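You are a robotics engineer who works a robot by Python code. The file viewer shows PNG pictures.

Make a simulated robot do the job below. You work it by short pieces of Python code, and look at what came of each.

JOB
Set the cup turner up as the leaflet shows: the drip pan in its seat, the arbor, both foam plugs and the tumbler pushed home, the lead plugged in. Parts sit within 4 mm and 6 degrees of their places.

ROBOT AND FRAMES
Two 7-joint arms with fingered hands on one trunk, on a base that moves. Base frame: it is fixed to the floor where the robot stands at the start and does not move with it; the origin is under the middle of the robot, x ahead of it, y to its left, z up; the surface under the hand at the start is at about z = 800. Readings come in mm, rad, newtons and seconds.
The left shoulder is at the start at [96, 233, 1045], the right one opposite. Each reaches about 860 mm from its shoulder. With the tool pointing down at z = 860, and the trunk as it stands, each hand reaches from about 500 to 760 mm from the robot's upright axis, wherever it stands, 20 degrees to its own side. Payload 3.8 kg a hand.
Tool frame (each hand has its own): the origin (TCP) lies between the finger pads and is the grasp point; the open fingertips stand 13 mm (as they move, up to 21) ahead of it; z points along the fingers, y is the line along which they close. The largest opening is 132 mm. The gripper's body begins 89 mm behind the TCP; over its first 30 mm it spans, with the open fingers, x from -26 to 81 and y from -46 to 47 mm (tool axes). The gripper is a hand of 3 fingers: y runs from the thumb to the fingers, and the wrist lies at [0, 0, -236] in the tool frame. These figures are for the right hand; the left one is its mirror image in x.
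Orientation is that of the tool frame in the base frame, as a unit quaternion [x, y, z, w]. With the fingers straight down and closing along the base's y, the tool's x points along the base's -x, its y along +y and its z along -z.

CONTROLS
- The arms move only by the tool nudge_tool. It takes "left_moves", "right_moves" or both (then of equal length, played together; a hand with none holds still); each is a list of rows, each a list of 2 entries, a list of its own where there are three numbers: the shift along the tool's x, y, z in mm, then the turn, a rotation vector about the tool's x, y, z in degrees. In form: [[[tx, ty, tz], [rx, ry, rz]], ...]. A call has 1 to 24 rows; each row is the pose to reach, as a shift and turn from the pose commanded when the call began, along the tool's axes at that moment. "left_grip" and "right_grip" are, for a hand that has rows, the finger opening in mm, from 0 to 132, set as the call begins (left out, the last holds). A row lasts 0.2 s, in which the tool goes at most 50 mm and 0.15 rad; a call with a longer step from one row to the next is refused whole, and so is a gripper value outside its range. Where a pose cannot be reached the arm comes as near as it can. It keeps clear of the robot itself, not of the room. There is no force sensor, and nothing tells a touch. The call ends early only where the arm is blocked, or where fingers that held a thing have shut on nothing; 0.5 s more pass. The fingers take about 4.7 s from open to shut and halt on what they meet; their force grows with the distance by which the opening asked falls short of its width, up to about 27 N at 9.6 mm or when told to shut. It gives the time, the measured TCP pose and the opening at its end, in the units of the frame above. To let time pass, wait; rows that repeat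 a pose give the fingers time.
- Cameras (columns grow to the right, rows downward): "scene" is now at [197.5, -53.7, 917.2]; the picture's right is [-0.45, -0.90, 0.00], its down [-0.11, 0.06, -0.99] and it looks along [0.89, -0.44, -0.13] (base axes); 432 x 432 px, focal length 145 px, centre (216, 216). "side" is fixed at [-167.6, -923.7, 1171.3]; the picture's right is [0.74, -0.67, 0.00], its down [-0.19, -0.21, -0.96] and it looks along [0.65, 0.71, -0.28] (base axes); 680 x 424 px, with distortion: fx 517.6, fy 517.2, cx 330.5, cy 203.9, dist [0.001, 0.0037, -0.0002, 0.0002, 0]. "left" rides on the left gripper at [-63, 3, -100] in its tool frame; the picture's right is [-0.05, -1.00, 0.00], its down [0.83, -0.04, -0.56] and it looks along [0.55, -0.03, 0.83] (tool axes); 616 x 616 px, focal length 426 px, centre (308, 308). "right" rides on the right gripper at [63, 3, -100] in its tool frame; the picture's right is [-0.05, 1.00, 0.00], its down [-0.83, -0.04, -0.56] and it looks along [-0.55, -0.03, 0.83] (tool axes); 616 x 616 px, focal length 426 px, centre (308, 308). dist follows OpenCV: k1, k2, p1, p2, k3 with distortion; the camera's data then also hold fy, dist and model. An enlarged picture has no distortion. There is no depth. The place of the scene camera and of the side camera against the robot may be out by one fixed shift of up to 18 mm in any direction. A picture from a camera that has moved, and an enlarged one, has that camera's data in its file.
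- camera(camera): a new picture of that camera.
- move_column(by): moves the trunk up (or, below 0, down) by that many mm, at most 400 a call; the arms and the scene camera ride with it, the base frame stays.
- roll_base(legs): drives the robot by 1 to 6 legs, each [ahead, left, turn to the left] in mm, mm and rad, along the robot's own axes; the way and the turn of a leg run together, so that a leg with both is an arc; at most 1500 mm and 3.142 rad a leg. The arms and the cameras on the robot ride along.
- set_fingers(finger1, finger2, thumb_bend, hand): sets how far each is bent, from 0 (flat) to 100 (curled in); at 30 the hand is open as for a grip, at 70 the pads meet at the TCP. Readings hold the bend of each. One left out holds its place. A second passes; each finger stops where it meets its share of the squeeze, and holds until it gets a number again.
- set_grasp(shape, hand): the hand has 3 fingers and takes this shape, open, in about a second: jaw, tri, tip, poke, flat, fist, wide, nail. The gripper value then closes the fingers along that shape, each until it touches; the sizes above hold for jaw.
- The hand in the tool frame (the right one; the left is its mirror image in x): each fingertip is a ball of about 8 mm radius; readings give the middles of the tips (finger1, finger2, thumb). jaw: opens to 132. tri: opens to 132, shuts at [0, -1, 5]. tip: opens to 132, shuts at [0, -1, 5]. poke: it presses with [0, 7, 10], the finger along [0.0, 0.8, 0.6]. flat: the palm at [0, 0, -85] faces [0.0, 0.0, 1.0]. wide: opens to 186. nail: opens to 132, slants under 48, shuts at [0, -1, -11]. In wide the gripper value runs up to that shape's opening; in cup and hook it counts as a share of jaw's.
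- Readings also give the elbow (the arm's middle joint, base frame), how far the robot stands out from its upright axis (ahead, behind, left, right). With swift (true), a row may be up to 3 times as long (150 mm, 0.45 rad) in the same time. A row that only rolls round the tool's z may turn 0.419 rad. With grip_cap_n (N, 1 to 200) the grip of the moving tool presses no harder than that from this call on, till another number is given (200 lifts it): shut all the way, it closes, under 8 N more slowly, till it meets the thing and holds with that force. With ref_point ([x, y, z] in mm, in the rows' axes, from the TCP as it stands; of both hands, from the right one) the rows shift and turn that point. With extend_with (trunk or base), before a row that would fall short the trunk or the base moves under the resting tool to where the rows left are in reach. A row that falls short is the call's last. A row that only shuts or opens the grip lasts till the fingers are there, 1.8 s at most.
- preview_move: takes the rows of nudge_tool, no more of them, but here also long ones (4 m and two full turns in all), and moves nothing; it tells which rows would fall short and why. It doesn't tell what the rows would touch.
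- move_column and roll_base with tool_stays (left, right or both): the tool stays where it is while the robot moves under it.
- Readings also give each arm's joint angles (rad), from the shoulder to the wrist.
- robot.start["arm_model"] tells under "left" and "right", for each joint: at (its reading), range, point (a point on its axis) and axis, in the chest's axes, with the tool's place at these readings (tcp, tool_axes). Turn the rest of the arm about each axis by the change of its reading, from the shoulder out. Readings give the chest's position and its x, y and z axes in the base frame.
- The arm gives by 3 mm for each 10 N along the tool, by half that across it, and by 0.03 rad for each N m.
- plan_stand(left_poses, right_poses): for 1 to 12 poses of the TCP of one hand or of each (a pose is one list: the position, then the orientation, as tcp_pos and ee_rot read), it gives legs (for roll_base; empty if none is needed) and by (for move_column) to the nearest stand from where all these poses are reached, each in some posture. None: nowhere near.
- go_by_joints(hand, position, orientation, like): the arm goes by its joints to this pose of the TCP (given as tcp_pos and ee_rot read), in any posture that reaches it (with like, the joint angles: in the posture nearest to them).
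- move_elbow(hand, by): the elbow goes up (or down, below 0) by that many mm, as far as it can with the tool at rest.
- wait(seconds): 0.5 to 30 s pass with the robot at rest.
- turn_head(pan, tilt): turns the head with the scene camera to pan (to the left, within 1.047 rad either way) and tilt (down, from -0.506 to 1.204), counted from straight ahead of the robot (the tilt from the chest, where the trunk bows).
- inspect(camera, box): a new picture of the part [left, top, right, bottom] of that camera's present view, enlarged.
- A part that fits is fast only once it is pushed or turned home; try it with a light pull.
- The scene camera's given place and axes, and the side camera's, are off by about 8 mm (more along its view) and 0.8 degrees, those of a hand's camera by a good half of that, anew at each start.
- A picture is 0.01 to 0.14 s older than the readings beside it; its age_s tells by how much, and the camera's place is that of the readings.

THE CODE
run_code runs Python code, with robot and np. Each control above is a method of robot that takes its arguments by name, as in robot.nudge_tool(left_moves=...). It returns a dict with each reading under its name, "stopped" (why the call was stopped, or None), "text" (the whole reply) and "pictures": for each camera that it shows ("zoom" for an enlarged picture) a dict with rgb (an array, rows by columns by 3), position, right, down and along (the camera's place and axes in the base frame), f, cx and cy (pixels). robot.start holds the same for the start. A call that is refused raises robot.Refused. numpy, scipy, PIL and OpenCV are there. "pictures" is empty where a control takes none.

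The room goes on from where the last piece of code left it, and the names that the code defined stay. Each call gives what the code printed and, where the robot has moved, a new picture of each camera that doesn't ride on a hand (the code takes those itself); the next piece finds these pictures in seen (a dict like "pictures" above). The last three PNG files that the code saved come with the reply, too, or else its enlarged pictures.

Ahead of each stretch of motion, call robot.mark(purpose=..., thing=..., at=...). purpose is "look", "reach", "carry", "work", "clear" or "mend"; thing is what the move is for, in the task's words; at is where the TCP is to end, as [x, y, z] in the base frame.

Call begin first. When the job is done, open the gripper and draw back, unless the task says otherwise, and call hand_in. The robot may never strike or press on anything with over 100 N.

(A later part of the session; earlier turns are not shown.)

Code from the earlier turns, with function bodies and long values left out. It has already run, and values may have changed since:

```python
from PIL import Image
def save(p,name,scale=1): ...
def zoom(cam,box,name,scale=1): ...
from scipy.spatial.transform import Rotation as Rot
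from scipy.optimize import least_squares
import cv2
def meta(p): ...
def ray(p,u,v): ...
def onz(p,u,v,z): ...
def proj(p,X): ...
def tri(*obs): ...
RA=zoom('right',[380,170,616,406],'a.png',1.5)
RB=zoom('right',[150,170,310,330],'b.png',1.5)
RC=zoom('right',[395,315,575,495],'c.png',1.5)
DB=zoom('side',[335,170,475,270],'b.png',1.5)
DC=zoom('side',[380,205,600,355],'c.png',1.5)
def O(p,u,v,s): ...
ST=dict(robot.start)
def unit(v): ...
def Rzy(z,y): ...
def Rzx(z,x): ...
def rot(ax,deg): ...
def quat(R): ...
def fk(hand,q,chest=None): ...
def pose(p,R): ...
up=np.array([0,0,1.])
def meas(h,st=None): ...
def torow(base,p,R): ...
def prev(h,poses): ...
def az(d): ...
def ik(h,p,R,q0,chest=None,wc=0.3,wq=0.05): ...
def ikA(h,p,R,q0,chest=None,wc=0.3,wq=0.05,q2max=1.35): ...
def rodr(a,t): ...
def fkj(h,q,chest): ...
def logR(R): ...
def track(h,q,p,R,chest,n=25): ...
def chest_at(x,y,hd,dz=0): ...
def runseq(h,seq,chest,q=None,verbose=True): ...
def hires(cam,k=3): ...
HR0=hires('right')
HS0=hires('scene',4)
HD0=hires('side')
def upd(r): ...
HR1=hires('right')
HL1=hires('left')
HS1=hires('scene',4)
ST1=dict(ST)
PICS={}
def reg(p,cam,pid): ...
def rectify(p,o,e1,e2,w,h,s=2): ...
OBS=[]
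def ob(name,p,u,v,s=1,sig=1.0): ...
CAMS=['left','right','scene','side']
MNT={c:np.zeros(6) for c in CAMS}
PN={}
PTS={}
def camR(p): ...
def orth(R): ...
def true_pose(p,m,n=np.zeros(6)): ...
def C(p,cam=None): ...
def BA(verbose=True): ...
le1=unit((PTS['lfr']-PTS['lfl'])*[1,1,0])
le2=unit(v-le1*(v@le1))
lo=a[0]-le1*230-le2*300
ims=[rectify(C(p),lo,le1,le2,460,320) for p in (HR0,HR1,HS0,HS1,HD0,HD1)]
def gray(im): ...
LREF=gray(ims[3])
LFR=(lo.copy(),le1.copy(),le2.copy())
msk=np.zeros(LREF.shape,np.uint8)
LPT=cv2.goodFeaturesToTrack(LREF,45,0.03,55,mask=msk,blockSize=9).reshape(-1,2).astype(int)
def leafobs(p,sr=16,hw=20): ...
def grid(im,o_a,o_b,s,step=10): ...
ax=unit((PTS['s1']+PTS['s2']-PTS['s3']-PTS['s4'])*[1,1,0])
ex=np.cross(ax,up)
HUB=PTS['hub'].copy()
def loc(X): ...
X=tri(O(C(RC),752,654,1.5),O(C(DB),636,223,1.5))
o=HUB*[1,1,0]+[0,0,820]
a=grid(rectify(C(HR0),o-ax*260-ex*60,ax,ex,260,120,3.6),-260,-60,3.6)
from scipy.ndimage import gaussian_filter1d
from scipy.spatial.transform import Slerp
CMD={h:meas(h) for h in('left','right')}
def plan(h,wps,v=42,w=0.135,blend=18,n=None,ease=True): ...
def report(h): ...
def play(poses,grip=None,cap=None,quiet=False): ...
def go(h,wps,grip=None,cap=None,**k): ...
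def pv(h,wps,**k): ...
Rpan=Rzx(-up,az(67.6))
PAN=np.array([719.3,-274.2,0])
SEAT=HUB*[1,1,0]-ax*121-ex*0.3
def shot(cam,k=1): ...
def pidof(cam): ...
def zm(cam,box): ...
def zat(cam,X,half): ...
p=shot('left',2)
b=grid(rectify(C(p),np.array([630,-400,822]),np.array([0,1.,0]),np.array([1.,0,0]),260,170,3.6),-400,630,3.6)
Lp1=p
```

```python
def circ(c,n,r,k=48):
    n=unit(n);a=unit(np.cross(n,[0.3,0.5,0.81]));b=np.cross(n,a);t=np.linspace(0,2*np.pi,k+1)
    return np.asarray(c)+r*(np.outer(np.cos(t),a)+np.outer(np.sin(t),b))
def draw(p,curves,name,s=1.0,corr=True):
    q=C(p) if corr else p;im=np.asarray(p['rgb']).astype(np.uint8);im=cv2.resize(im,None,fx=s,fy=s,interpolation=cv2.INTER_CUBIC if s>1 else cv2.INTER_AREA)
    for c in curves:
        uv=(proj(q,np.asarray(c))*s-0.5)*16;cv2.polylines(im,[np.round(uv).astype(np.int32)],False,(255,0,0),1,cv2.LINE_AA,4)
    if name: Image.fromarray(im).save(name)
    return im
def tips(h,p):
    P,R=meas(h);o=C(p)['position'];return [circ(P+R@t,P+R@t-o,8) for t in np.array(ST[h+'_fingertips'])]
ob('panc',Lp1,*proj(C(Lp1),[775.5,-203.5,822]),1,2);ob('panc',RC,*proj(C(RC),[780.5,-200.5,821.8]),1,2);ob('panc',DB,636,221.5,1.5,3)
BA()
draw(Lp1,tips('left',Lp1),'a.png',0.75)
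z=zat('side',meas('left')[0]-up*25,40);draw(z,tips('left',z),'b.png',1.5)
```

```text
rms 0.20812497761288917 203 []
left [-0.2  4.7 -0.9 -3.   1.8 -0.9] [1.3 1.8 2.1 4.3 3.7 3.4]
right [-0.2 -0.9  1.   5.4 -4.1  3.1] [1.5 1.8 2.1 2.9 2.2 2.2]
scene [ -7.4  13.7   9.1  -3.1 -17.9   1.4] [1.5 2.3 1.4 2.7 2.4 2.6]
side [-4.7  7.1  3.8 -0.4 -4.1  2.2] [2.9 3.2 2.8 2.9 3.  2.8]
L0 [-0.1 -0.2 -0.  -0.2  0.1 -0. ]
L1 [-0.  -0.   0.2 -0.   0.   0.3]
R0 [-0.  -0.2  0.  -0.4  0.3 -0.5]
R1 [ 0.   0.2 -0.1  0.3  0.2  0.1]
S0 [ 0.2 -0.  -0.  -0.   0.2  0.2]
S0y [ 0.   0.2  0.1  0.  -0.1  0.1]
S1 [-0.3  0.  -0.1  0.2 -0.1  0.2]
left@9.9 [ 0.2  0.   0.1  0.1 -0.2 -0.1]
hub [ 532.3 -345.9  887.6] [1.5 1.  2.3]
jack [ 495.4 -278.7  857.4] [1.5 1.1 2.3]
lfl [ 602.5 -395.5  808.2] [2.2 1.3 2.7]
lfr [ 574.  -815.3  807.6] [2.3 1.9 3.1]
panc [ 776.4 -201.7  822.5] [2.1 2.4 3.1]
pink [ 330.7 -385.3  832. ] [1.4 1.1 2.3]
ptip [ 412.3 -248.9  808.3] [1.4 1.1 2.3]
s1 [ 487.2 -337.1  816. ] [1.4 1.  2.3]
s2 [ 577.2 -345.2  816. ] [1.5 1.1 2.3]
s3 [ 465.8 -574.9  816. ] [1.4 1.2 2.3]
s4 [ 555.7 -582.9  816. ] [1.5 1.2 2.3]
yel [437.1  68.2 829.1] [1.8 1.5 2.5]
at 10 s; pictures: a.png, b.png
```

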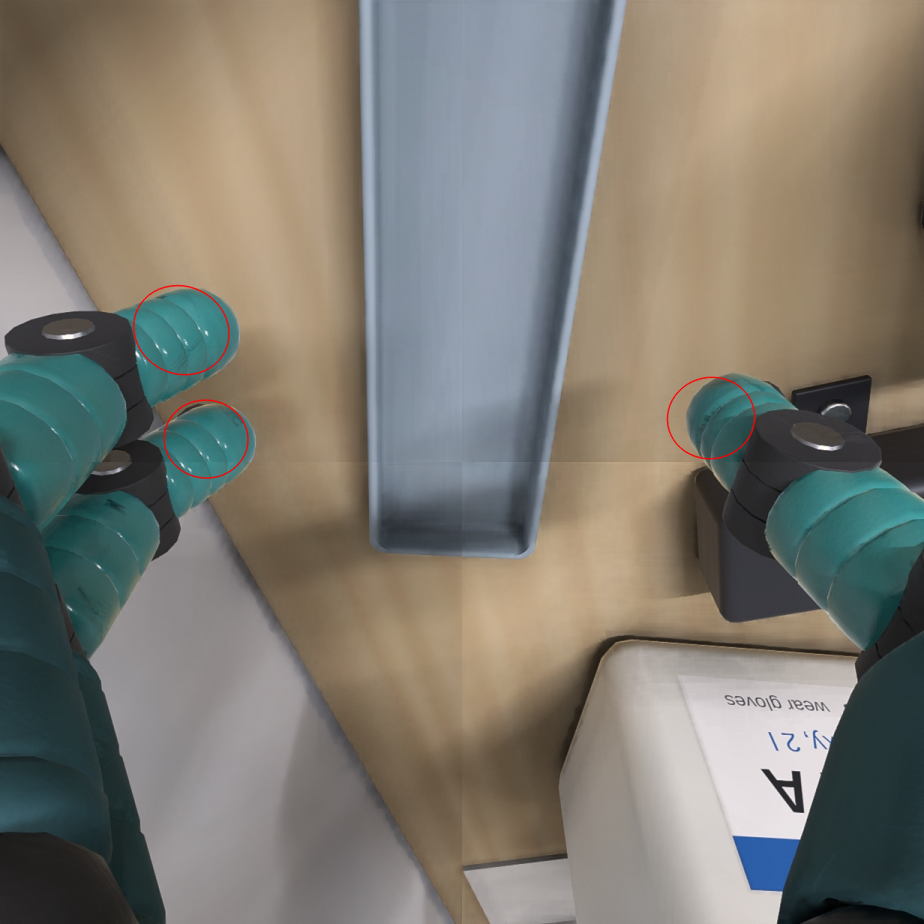

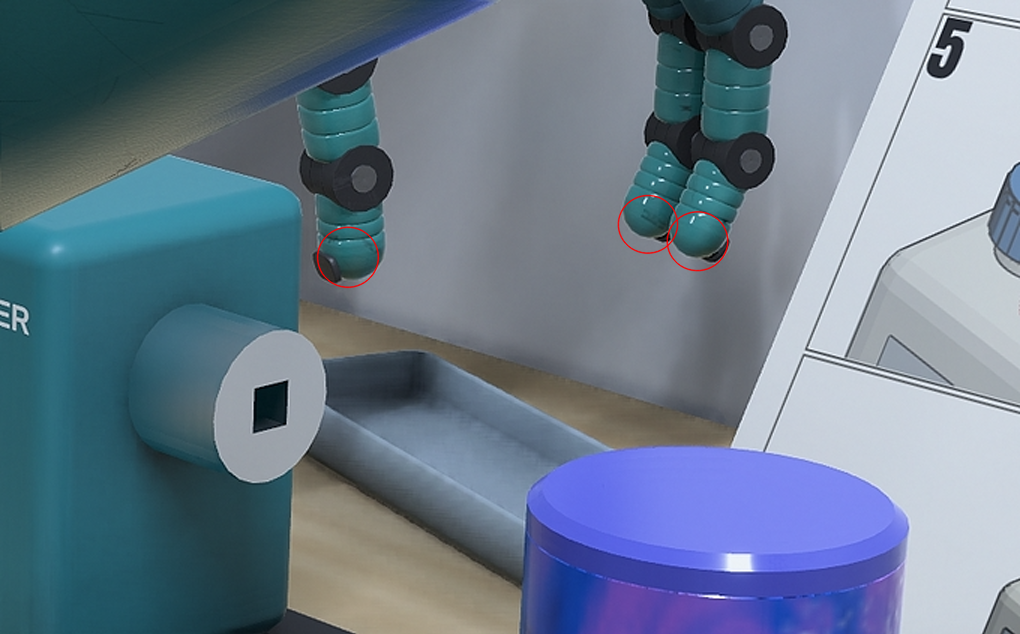

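```python
FIX={}
import inspect as _i
def BA(verbose=True,show=None):
    from collections import Counter
    cnt=Counter(o[0] for o in OBS);obs=[o for o in OBS if cnt[o[0]]>1 or o[0] in FIX]
    names=sorted({o[0] for o in obs});pids=sorted({o[1] for o in obs})
    for n in names:
        if n not in PTS:
            PTS[n]=FIX[n].copy() if n in FIX else tri(*[(dict(C(PICS[o[1]]),f=1,fy=1,cx=0,cy=0),o[2],o[3]) for o in obs if o[0]==n])[0]
    x0=np.r_[np.concatenate([MNT[c] for c in CAMS]),np.concatenate([PN.get(k,np.zeros(6)) for k in pids]),np.concatenate([PTS[n] for n in names])]
    ni=np.array([names.index(o[0]) for o in obs]);pi=np.array([pids.index(o[1]) for o in obs]);uv=np.array([o[2:4] for o in obs]);sg=np.array([o[4] for o in obs])
    pri=np.array([[3,3,3,5,5,5],[3,3,3,5,5,5],[10,10,12,9,9,9],[10,10,12,9,9,9]],float);npn=np.array([[.8,.8,.8,1.5,1.5,1.5] if k!='S0y' else [8,8,.8,1.5,1.5,1.5] for k in pids])
    fi=[names.index(n) for n in FIX];FX=np.array(list(FIX.values()));si=[names.index(s) for s in('s1','s2','s3','s4')]
    R0s=np.array([orth(camR(PICS[k])) for k in pids]);P0s=np.array([PICS[k]['position'] for k in pids]);ci=[CAMS.index(PICS[k]['cam']) for k in pids]
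    def f(x,full=False):
        M=x[:24].reshape(4,6);N=x[24:24+6*len(pids)].reshape(-1,6);X=x[24+6*len(pids):].reshape(-1,3)
        P=P0s+np.einsum('nij,nj->ni',R0s,M[ci,:3])+N[:,:3];R=Rot.from_rotvec(N[:,3:]*1e-3).as_matrix()@R0s@Rot.from_rotvec(M[ci,3:]*1e-3).as_matrix()
        d=np.einsum('nij,ni->nj',R[pi],X[ni]-P[pi]);r=(d[:,:2]/d[:,2:]-uv)/sg[:,None]
        if full: return M,N,X,r
        r=r/np.sqrt(np.sqrt(1+(r**2).sum(1,keepdims=True)/6));zs=X[si,2]
        return np.r_[r.ravel(),(M/pri).ravel(),(N/npn).ravel(),(zs-zs.mean())/0.1,(X[fi]-FX).ravel()/0.9]
    s=least_squares(f,x0,max_nfev=30);M,N,X,r=f(s.x,True)
    cov=np.sqrt(np.diag(np.linalg.inv(s.jac.T@s.jac)))
    for i,c in enumerate(CAMS): MNT[c]=M[i].copy()
    for i,k in enumerate(pids): PN[k]=N[i].copy()
    for i,n in enumerate(names): PTS[n]=X[i].copy()
    global ax,ex,HUB,SEAT
    ax=unit((PTS['s1']+PTS['s2']-PTS['s3']-PTS['s4'])*[1,1,0]);ex=np.cross(ax,up);HUB=PTS['hub'].copy();SEAT=HUB*[1,1,0]-ax*120.8-ex*0.3
    if verbose:
        print('rms',np.sqrt((r**2).mean()).round(2),len(obs),[(o[0],o[1],r[i].round(1)) for i,o in enumerate(obs) if np.abs(r[i]).max()>3][:12])
        for i,c in enumerate(CAMS): print(c,M[i].round(1),cov[6*i:6*i+6].round(1))
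        for i,n in enumerate(names):
            if (not n.startswith('_')) and (show is None or n in show): print(n,X[i].round(1),cov[24+6*len(pids)+3*i:][:3].round(1))
def tipob(h,i,p,u,v,s,sig=3):
    n='_t%s%d@%.1f'%(h,i,ST['clock']);P,R=meas(h);FIX[n]=P+R@np.array(ST[h+'_fingertips'][i]);ob(n,p,u,v,s,sig)
for i,(u,v) in enumerate([(192,334),(215,443),(729,417)]): tipob('left',i,Lp1,u,v,.75)
for i,(u,v) in enumerate([(700,230),(650,211),(350,251)]): tipob('left',i,z,u,v,1.5)
BA()
a=grid(rectify(C(RC),np.array([630,-400,PTS['panc'][2]]),np.array([0,1.,0]),np.array([1.,0,0]),260,170,3.6),-400,630,3.6)
b=grid(rectify(C(Lp1),np.array([630,-400,PTS['panc'][2]]),np.array([0,1.,0]),np.array([1.,0,0]),260,170,3.6),-400,630,3.6)
Image.fromarray(a//2+b//2).save('a.png')
```

```text
rms 0.21 209 []
left [-2.   4.   0.4 -2.8  2.2 -0.7] [1.  1.1 1.1 3.9 3.7 3.2]
right [ 0.6 -1.8  2.5  6.9 -4.6  3.3] [1.3 1.5 1.3 2.7 2.2 2.1]
scene [ -8.3  15.8   8.2  -4.6 -17.3   0.1] [1.4 1.5 1.3 2.4 2.3 2.4]
side [-5.9  7.3  3.9 -2.3 -3.8  3.8] [2.8 2.9 2.8 2.6 2.8 2.7]
hub [ 532.3 -344.7  885. ] [1.1 0.8 1. ]
jack [ 495.4 -277.5  854.9] [1.1 0.9 1. ]
lfl [ 602.6 -394.5  805.4] [2.  1.  1.6]
lfr [ 573.8 -815.   804.9] [2.1 1.6 2.4]
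panc [ 780.2 -198.7  817.1] [1.3 1.4 1.5]
pink [ 330.3 -384.3  829.8] [1.2 1.  1.2]
ptip [ 412.1 -247.6  806. ] [1.1 1.1 1.2]
s1 [ 487.1 -336.   813.4] [1.1 0.8 1. ]
s2 [ 577.1 -344.2  813.4] [1.2 0.8 1. ]
s3 [ 465.5 -574.1  813.4] [1.2 1.  1. ]
s4 [ 555.5 -582.2  813.4] [1.3 0.9 1. ]
yel [436.8  70.7 826.5] [1.5 2.2 2.9]
at 10 s; pictures: a.png
```

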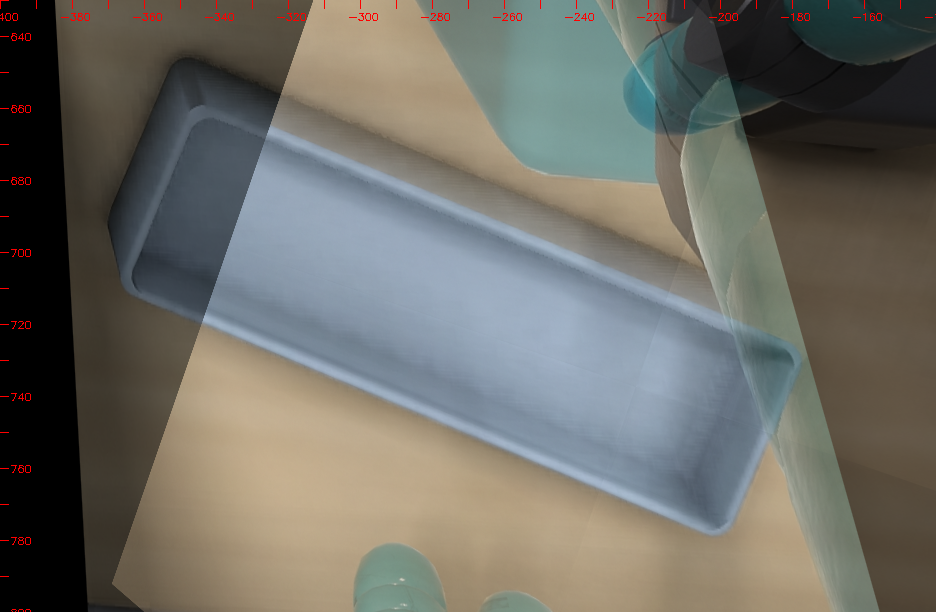

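```python
PAN=np.array([718.5,-272.3,0])
robot.mark(purpose='reach',thing='drip pan',at=[718.5,-272.3,819])
go('left',[(PAN+up*819,Rpan)],grip=74,v=28)
def hold(h,n=1,grip=None,cap=None): return play({h:[CMD[h]]*n},{h:grip},cap)
hold('left',1,grip=45,cap=12)
print(ST['left_fingertips'],ST['left_bend'])
p=shot('left',2);save(p,'a.png',0.6)
z=zat('side',meas('left')[0],40);save(z,'b.png')
```

```text
NOTE ["left joints allow a turn about the tool's z of: [0.349, -5.585]"]
left at [ 717.4 -269.9  817.9] off [-1.1  2.4 -1.1] rot off deg [-0.06  0.1   0.38] w 72.2 q [2.091, 0.572, -1.342, 0.892, -1.517, 1.576, -2.604] t 11.2
NOTE ["left joints allow a turn about the tool's z of: [0.349, -5.585]"]
left at [ 717.4 -269.9  818. ] off [-1.1  2.4 -1. ] rot off deg [-0.06  0.1   0.38] w 52.6 q [2.091, 0.574, -1.34, 0.892, -1.517, 1.576, -2.606] t 12.2
[[-12.0, 34.5, 4.7], [12.2, 35.1, 5.1], [0.3, -34.0, 3.8]] [54.0, 54.0, 54.0]
at 12 s; pictures: scene, side, a.png, b.png
```

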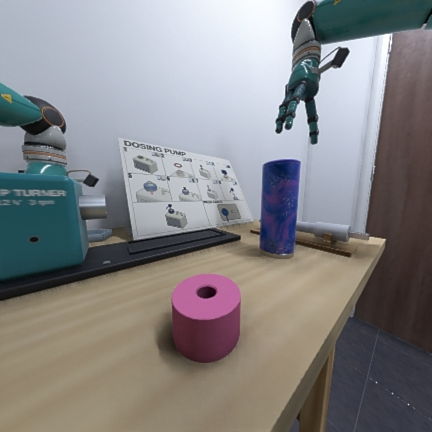

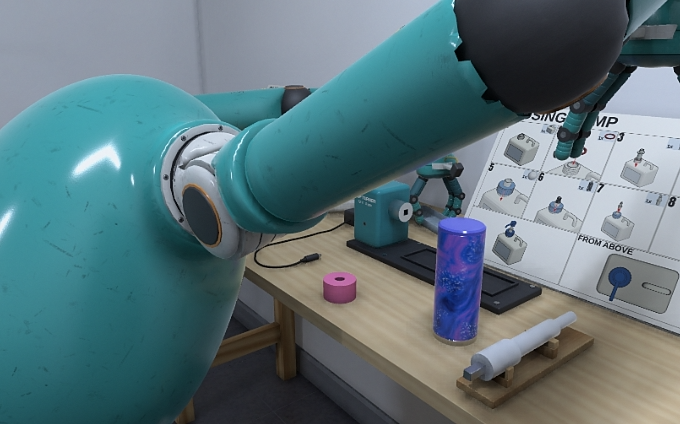

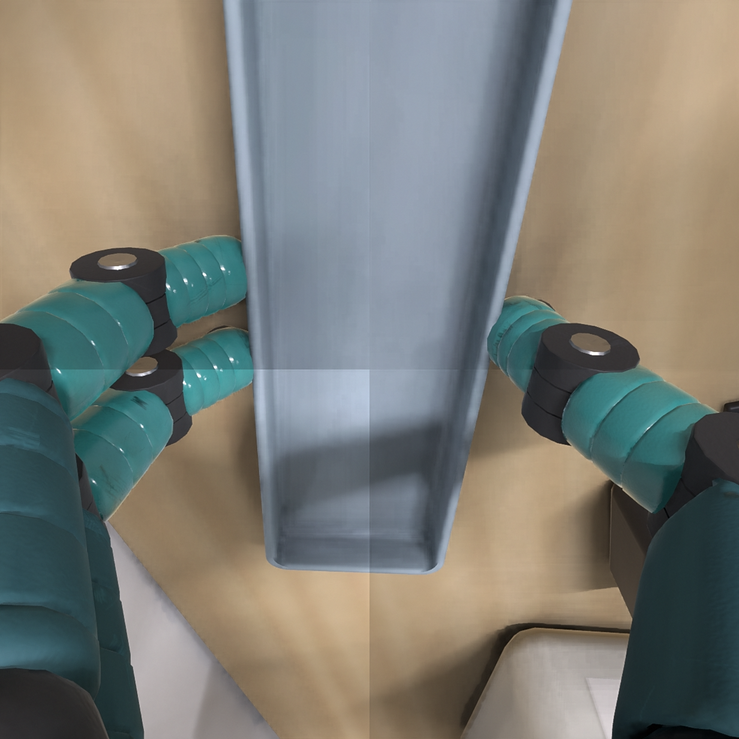

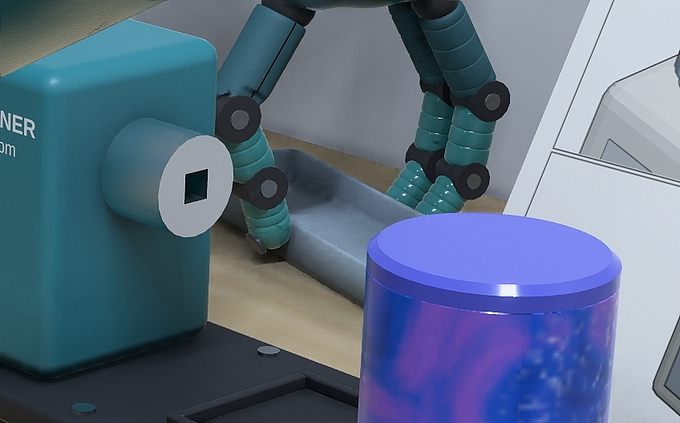

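```python
Lp2=p
Rs=Rzx(-up,ax);S=SEAT+ax*1.0
robot.mark(purpose='carry',thing='drip pan',at=list(S+up*831))
w=[(np.array([712,-272,965.]),Rpan),(np.array([590,-295,972.]),Rzx(-up,az(78))),(S+up*955,Rs),(S+up*845,Rs)]
pv('left',w,blend=22)
go('left',w,blend=22)
Lp3=shot('left',2);save(Lp3,'a.png',0.75)
z=zat('scene',SEAT+up*822,66);save(z,'b.png',2);Zs=z
z=zat('side',SEAT+up*822,45);save(z,'c.png',1.5)
```

```text
15 rows every row is in reach
NOTE ["left joints allow a turn about the tool's z of: [1.222, -5.236]"]
left at [ 522.  -466.3  845. ] off [ 0.8 -2.3  0. ] rot off deg [-0.08 -0.08 -0.02] w 52.5 q [2.26, 0.211, -1.354, 1.086, -1.445, 1.573, -1.724] t 15.8
at 16 s; pictures: scene, side, a.png, b.png, c.png
```

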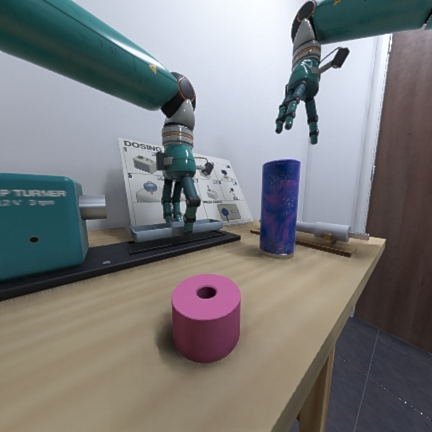

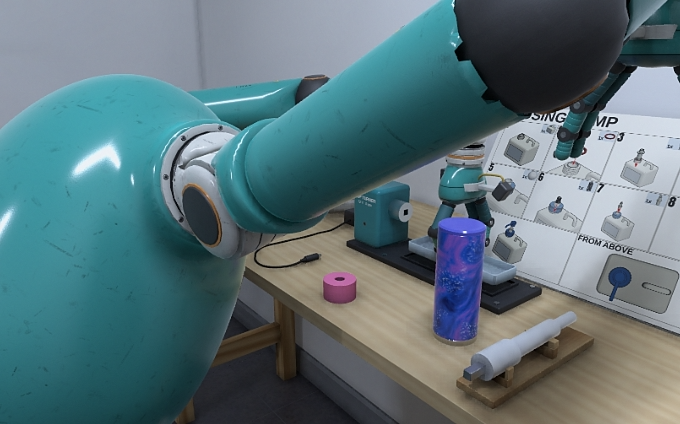

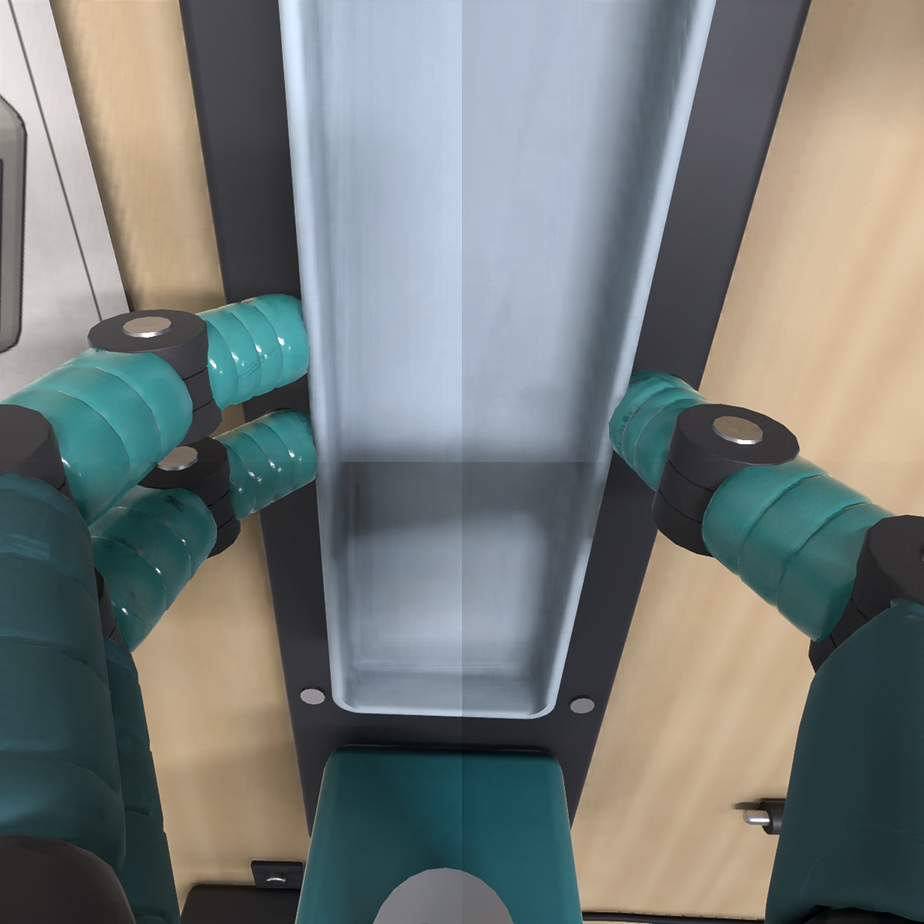

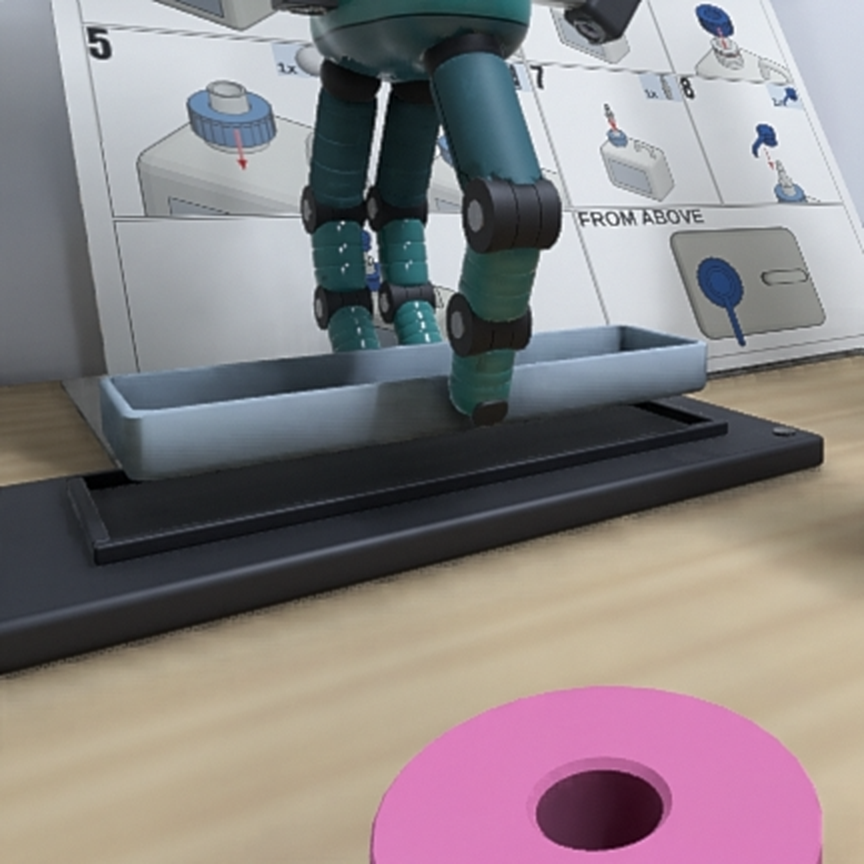

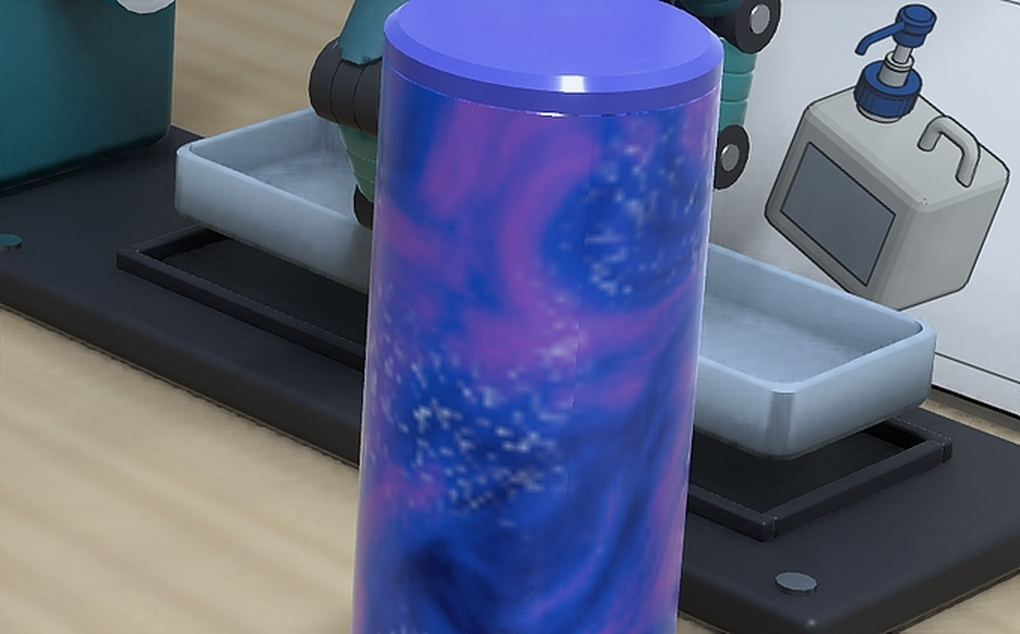

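```python
ob('s2',Lp3,313,696,.75,1);ob('s1',Lp3,582,706,.75,1);ob('ptip',Lp3,744.5,817,.75,2)
leafobs(Zs);ob('s3',Zs,784,430,2,2);ob('pink',Zs,599,804,2,4)
BA(show=['hub','jack','pink'])
def W(a,b,z): return HUB*[1,1,0]+ex*a+ax*b+up*z
def rect(c,hx,hy,z): return [c*[1,1,0]+ex*a*hx+ax*b*hy+up*z for a,b in((1,1),(1,-1),(-1,-1),(-1,1),(1,1))]
cv=[rect(SEAT,28.6,91.5,844.5),rect(SEAT,33.3,97.2,816.3)]
draw(Lp3,cv,'a.png',.75);draw(Zs,cv,'b.png',2);draw(z,cv,'c.png',1.5)
```

```text
rms 0.21 234 []
left [-1.9  4.   0.7 -2.2  0.9 -0.8] [0.9 1.  1.  3.7 3.2 2.5]
right [ 1.  -1.8  2.5  7.3 -4.7  3.6] [1.2 1.4 1.2 2.6 2.1 2. ]
scene [ -8.6  15.6   8.   -5.  -16.8  -0.3] [1.1 1.4 1.  2.3 2.1 2.2]
side [-6.5  6.6  4.6 -2.8 -3.2  4.2] [2.5 2.8 2.5 2.6 2.7 2.6]
hub [ 532.2 -344.5  885.2] [0.8 0.7 1. ]
jack [ 495.4 -277.3  855. ] [0.8 0.8 0.9]
pink [ 330.4 -383.8  830. ] [0.8 0.8 1.2]
at 16 s; pictures: a.png, b.png, c.png
```

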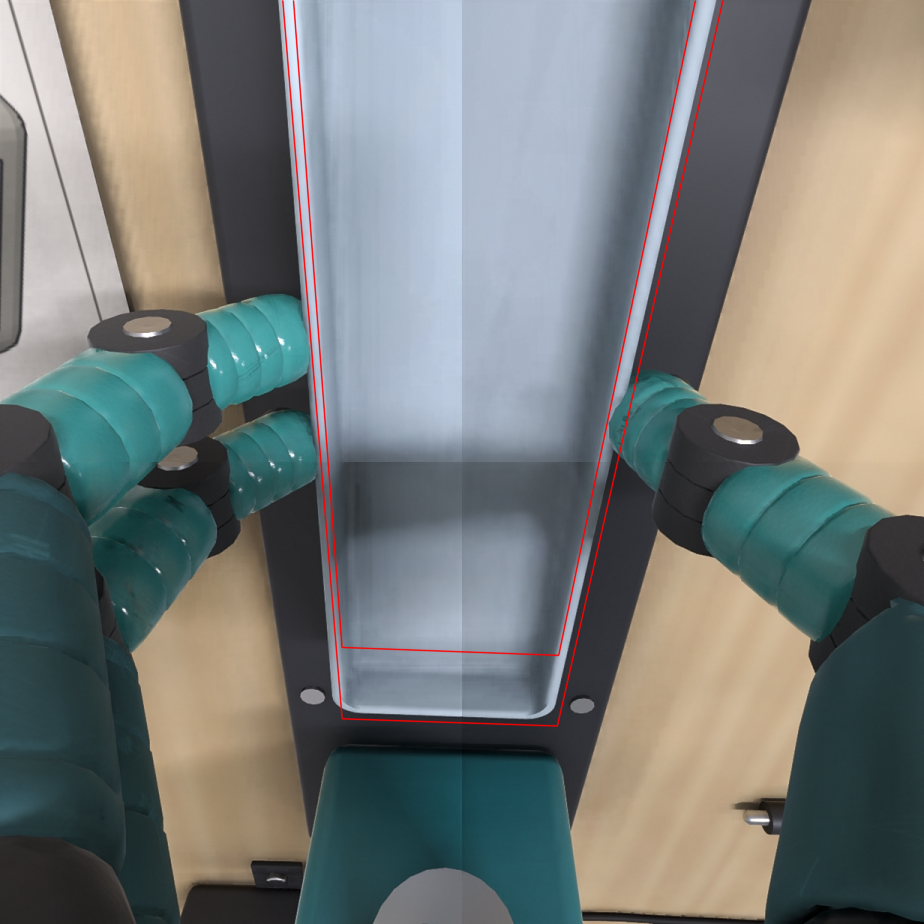

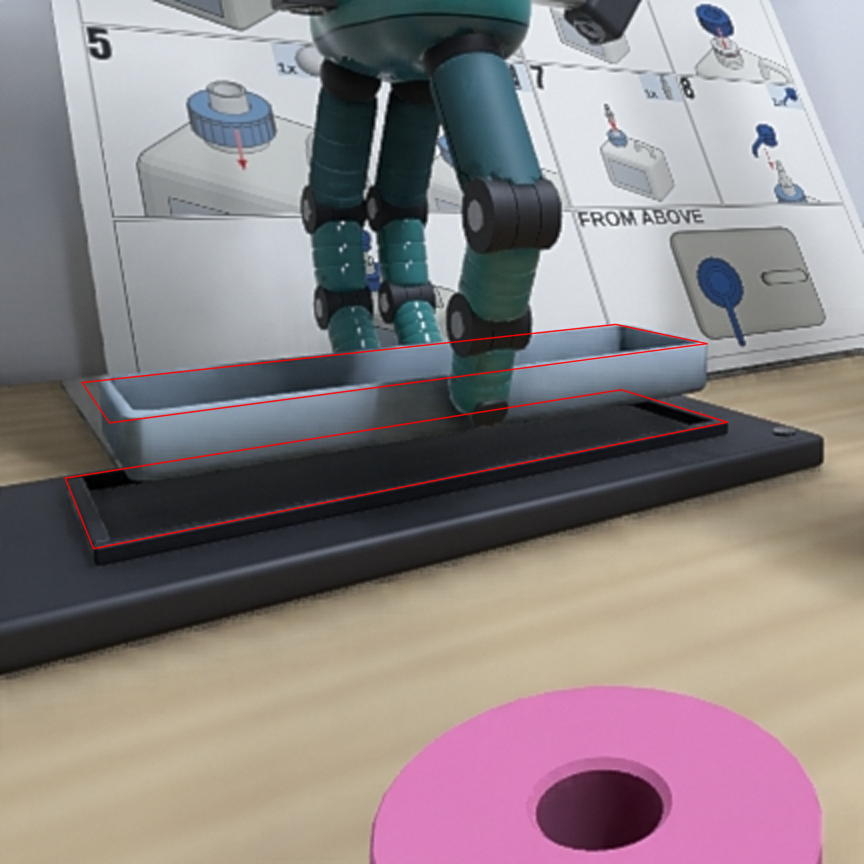

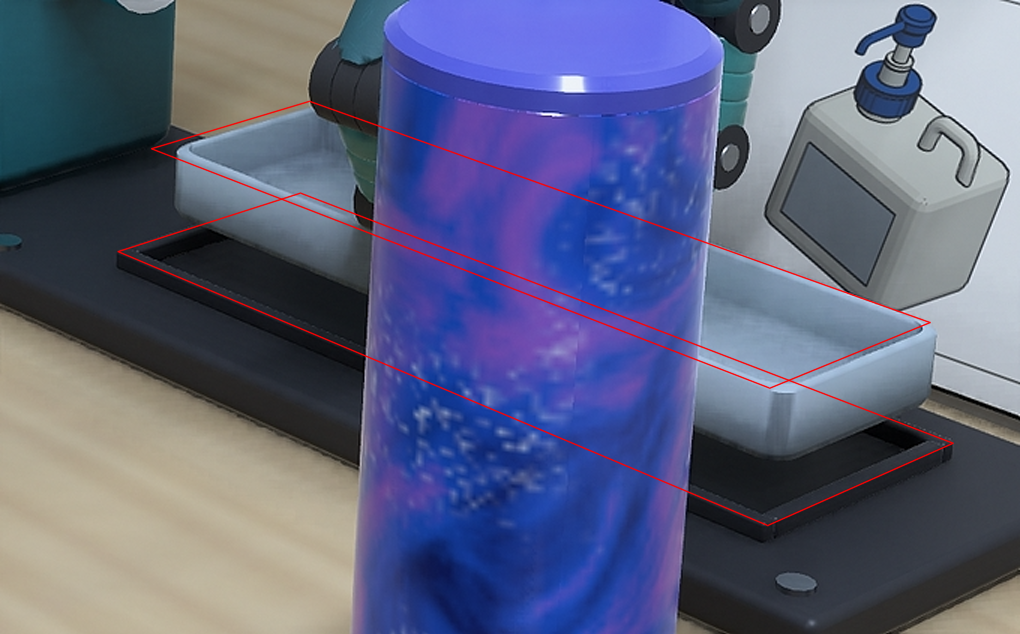

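```python
P=CMD['left'][0]+ax*3.7-ex*1.4
robot.mark(purpose='carry',thing='drip pan',at=list(P-up*14.7))
play({'left':[(P-up*4,Rs),(P-up*10,Rs),(P-up*14.7,Rs)]})
cv=[rect(SEAT,28.6,91.5,829.8)]
draw(zat('scene',SEAT+up*822,66),cv,'b.png',2);draw(zat('side',SEAT+up*822,45),cv,'c.png',1.5)
```

```text
NOTE ["left joints allow a turn about the tool's z of: [1.222, -4.712]"]
left at [ 520.1 -460.7  834.8] off [-0.1 -0.5  4.5] rot off deg [-0.17 -0.15 -0.02] w 52.5 q [2.238, 0.232, -1.365, 1.133, -1.459, 1.553, -1.703] t 16.6
at 17 s; pictures: scene, side, b.png, c.png
```

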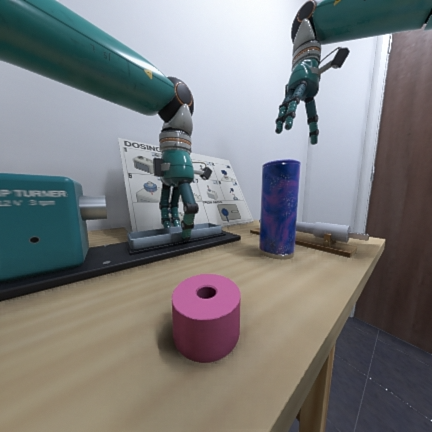

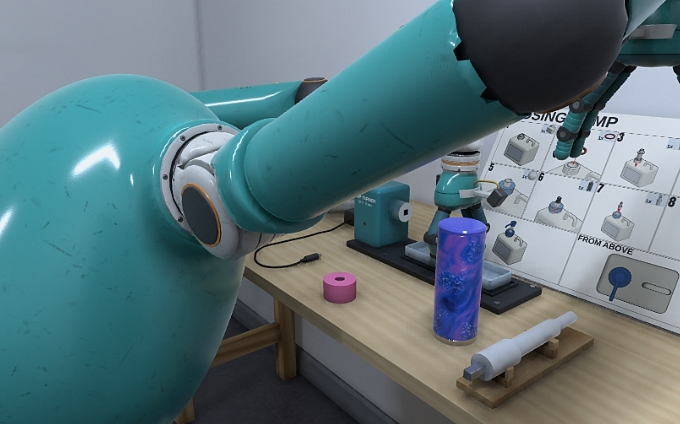

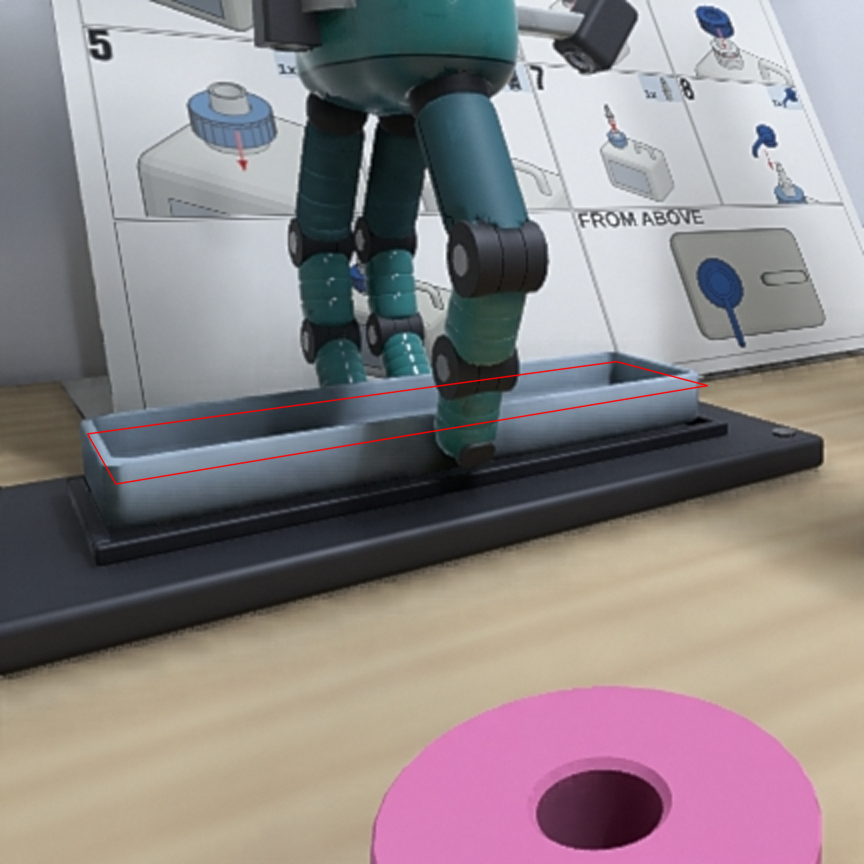

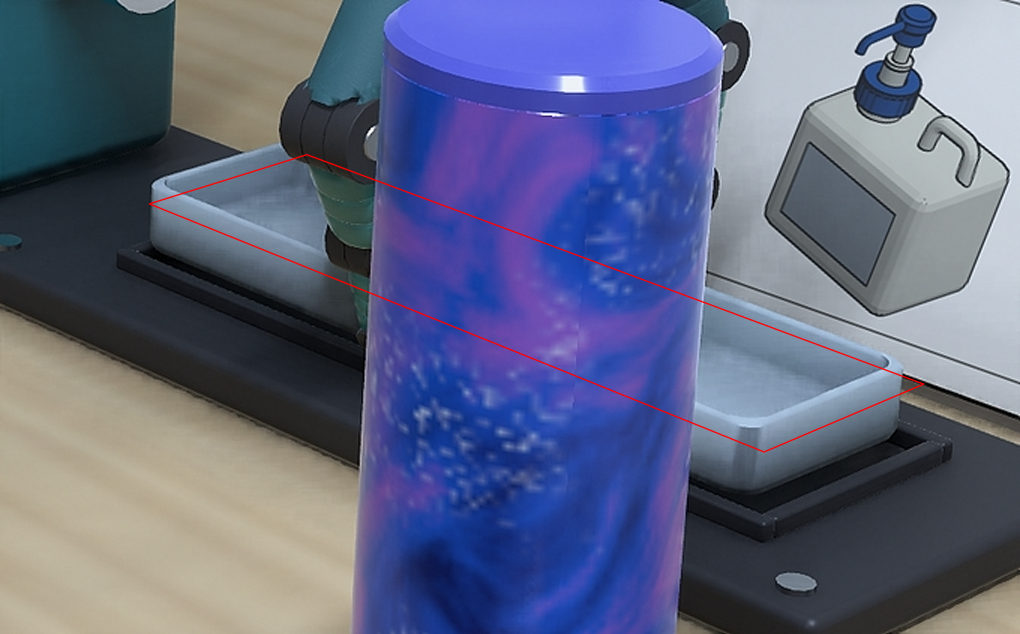

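```python
r=robot.camera(camera='left');print(r.keys())
CT={}
for h,p0 in(('left',Lp3),('right',HR1)):
    st=ST1 if h=='right' else ST1; p0=HL1 if h=='left' else HR1
    P,R=meas(h,st);CT[h]=(R.T@(p0['position']-P),R.T@orth(camR(p0)));print(h,CT[h])
def now(h):
    p=robot.camera(camera=h)['pictures'][h];R=orth(camR(p))@CT[h][1].T;return p['position']-R@CT[h][0],R
print(now('left'),CMD['left'])
draw(zat('scene',SEAT+up*822,66),cv,'b.png',2);draw(zat('side',SEAT+up*822,45),cv,'c.png',1.5)
```

```text
dict_keys(['stopped', 'text', 'taken', 'pictures'])
left (array([-62.074,   4.109, -99.7  ]), array([[-0.053,  0.83 ,  0.555],
       [-0.999, -0.043, -0.031],
       [-0.001, -0.556,  0.831]]))
right (array([  61.802,    2.2  , -100.7  ]), array([[-0.051, -0.83 , -0.556],
       [ 0.999, -0.042, -0.028],
       [ 0.   , -0.556,  0.831]]))
(array([ 518.524, -461.193,  834.905]), array([[ 0.091,  0.996,  0.003],
       [ 0.996, -0.091, -0.005],
       [-0.005,  0.003, -1.   ]])) (array([ 520.183, -460.221,  830.3  ]), array([[ 0.09 ,  0.996, -0.   ],
       [ 0.996, -0.09 , -0.   ],
       [ 0.   ,  0.   , -1.   ]]))
at 17 s; pictures: b.png, c.png
```

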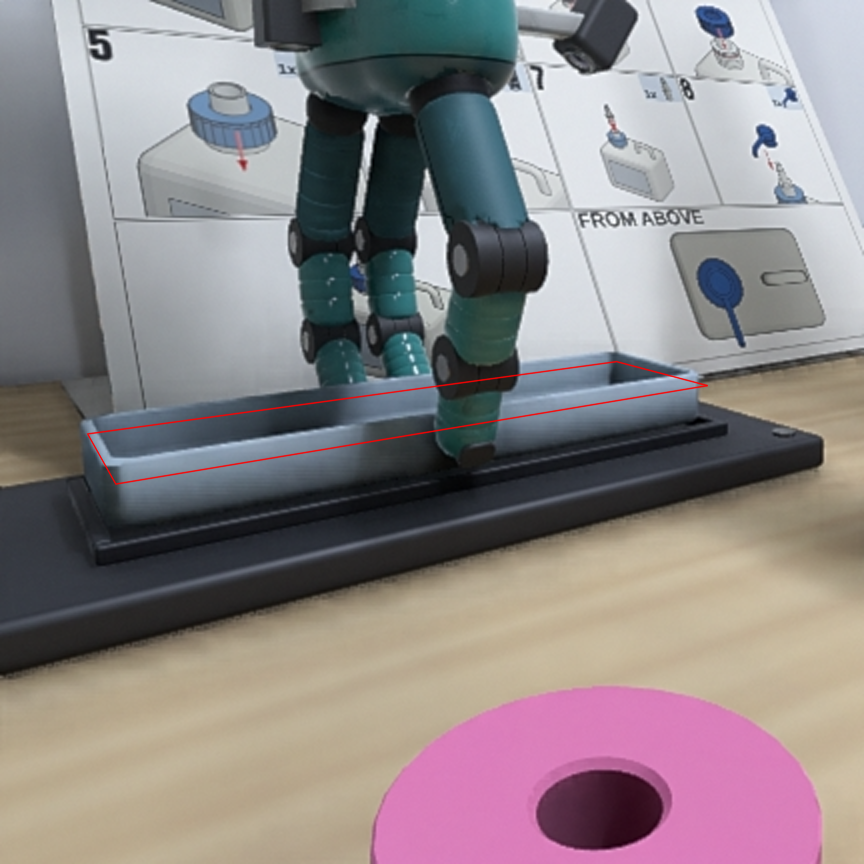

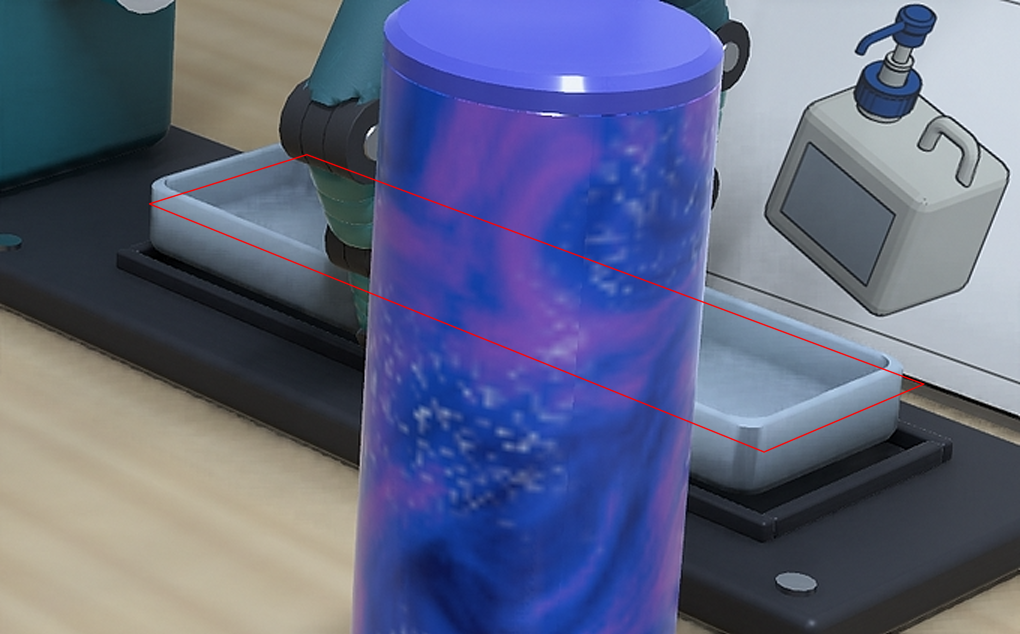

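```python
z2=zat('side',SEAT+up*822,45);print(z2['cx'],z['cx'],z2['cy'],z['cy'])
g1=cv2.cvtColor(np.asarray(z['rgb']).astype(np.uint8),cv2.COLOR_RGB2GRAY).astype(np.float32);g2=cv2.cvtColor(np.asarray(z2['rgb']).astype(np.uint8),cv2.COLOR_RGB2GRAY).astype(np.float32)
print(cv2.phaseCorrelate(g1[0:180,515:680].copy(),g2[0:180,515:680].copy()))
a=zat('scene',W(0,-35,820),18);b=zat('side',W(0,-210,820),18);save(a,'a.png',2);save(b,'b.png',1.5)
Lp4=shot('left',2);draw(Lp4,[rect(SEAT,28.6,91.5,834),circ(PTS['s1'],up,3.7),circ(PTS['s2'],up,3.7)],'c.png',.75)
ch=(np.array(ST['chest position']),orth(np.array(ST['chest axes']).T));print(ch)
print(fkj('left',np.array(ST['left_joint angles']),ch)[0],fkj('left',np.array([2.26, 0.211, -1.354, 1.086, -1.445, 1.573, -1.724]),ch)[0])
```

```text
-250.0 -250.0 -75.9 -75.9
((-0.012598249936601746, 0.007971193059788106), 0.8888420005492222)
(array([ 112.6, -235.5, 1033.1]), array([[ 0.854,  0.147,  0.499],
       [-0.127,  0.989, -0.074],
       [-0.504, -0.   ,  0.863]]))
[ 520.412 -460.589  834.433] [ 520.931 -466.601  845.847]
at 17 s; pictures: a.png, b.png, c.png
```

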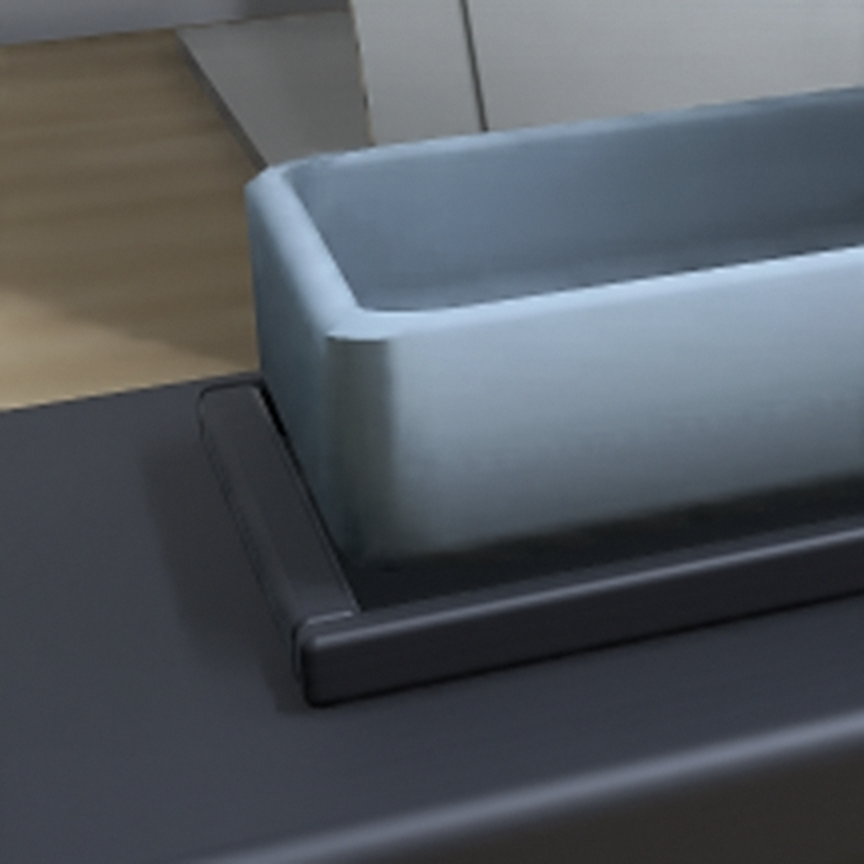

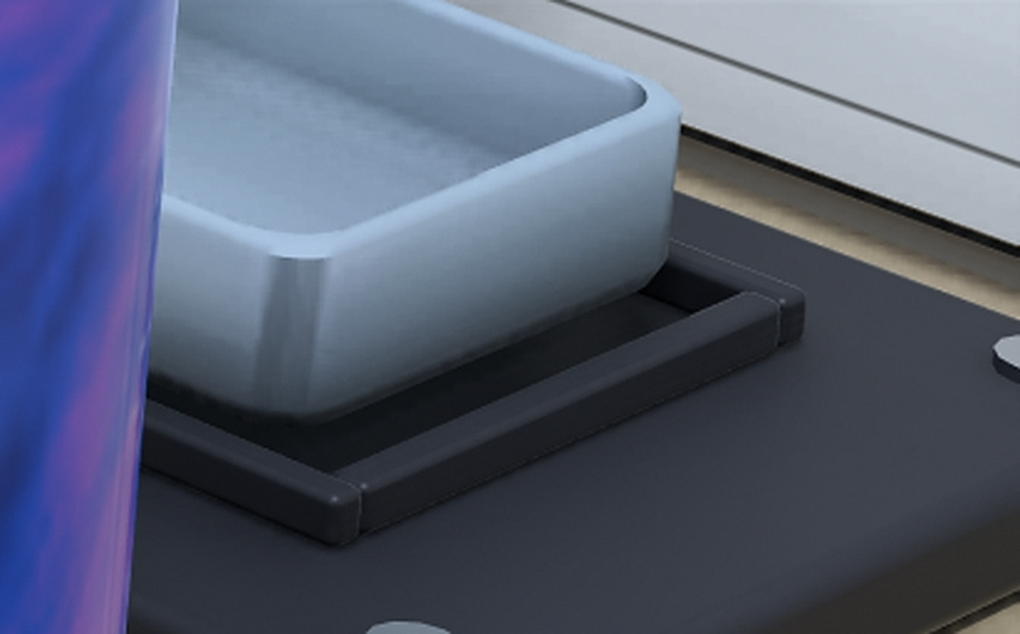

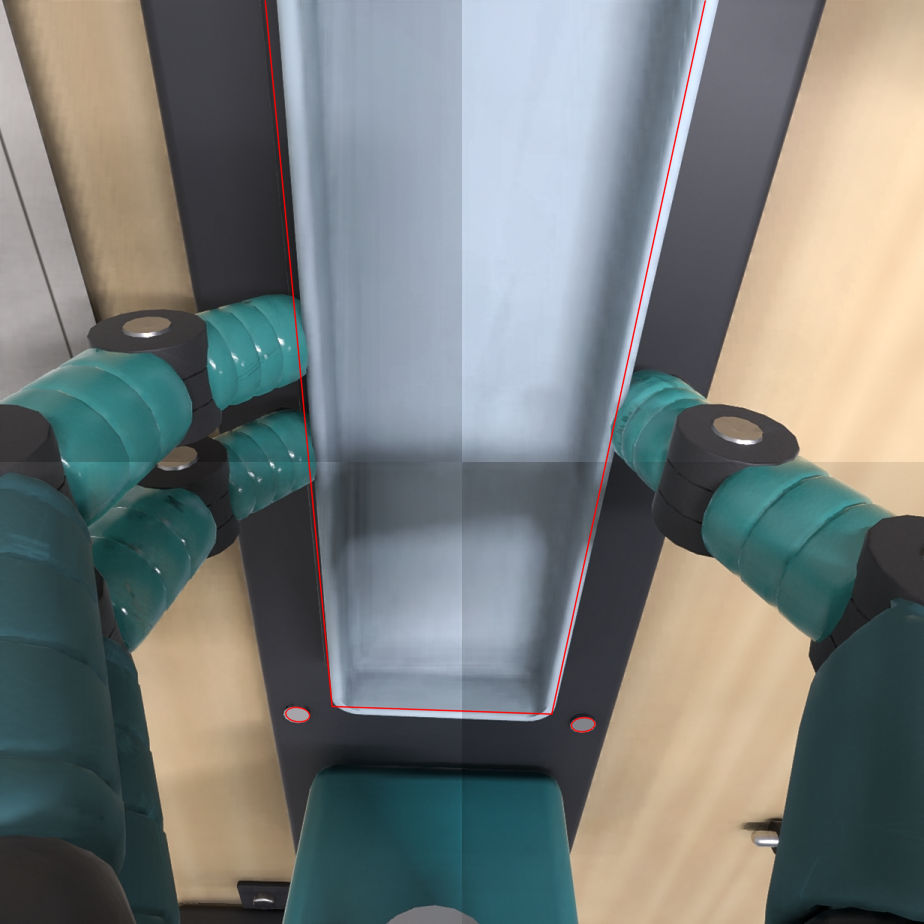

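```python
P=CMD['left'][0]
robot.mark(purpose='carry',thing='drip pan',at=list(P-ax*2.8-up*0.5))
play({'left':[(P-ax*2.8+ex*0.4,Rs),(P-ax*2.8+ex*0.4-up*0.7,Rs)]})
draw(zat('scene',SEAT+up*822,66),cv,'b.png',2);draw(zat('side',SEAT+up*822,45),cv,'c.png',1.5)
```

```text
NOTE ["left joints allow a turn about the tool's z of: [1.222, -4.712]"]
left at [ 521.  -461.7  829.7] off [0.7 1.3 0.1] rot off deg [0.   0.   0.06] w 52.6 q [2.234, 0.218, -1.368, 1.114, -1.461, 1.552, -1.712] t 17.4
at 17 s; pictures: scene, side, b.png, c.png
```

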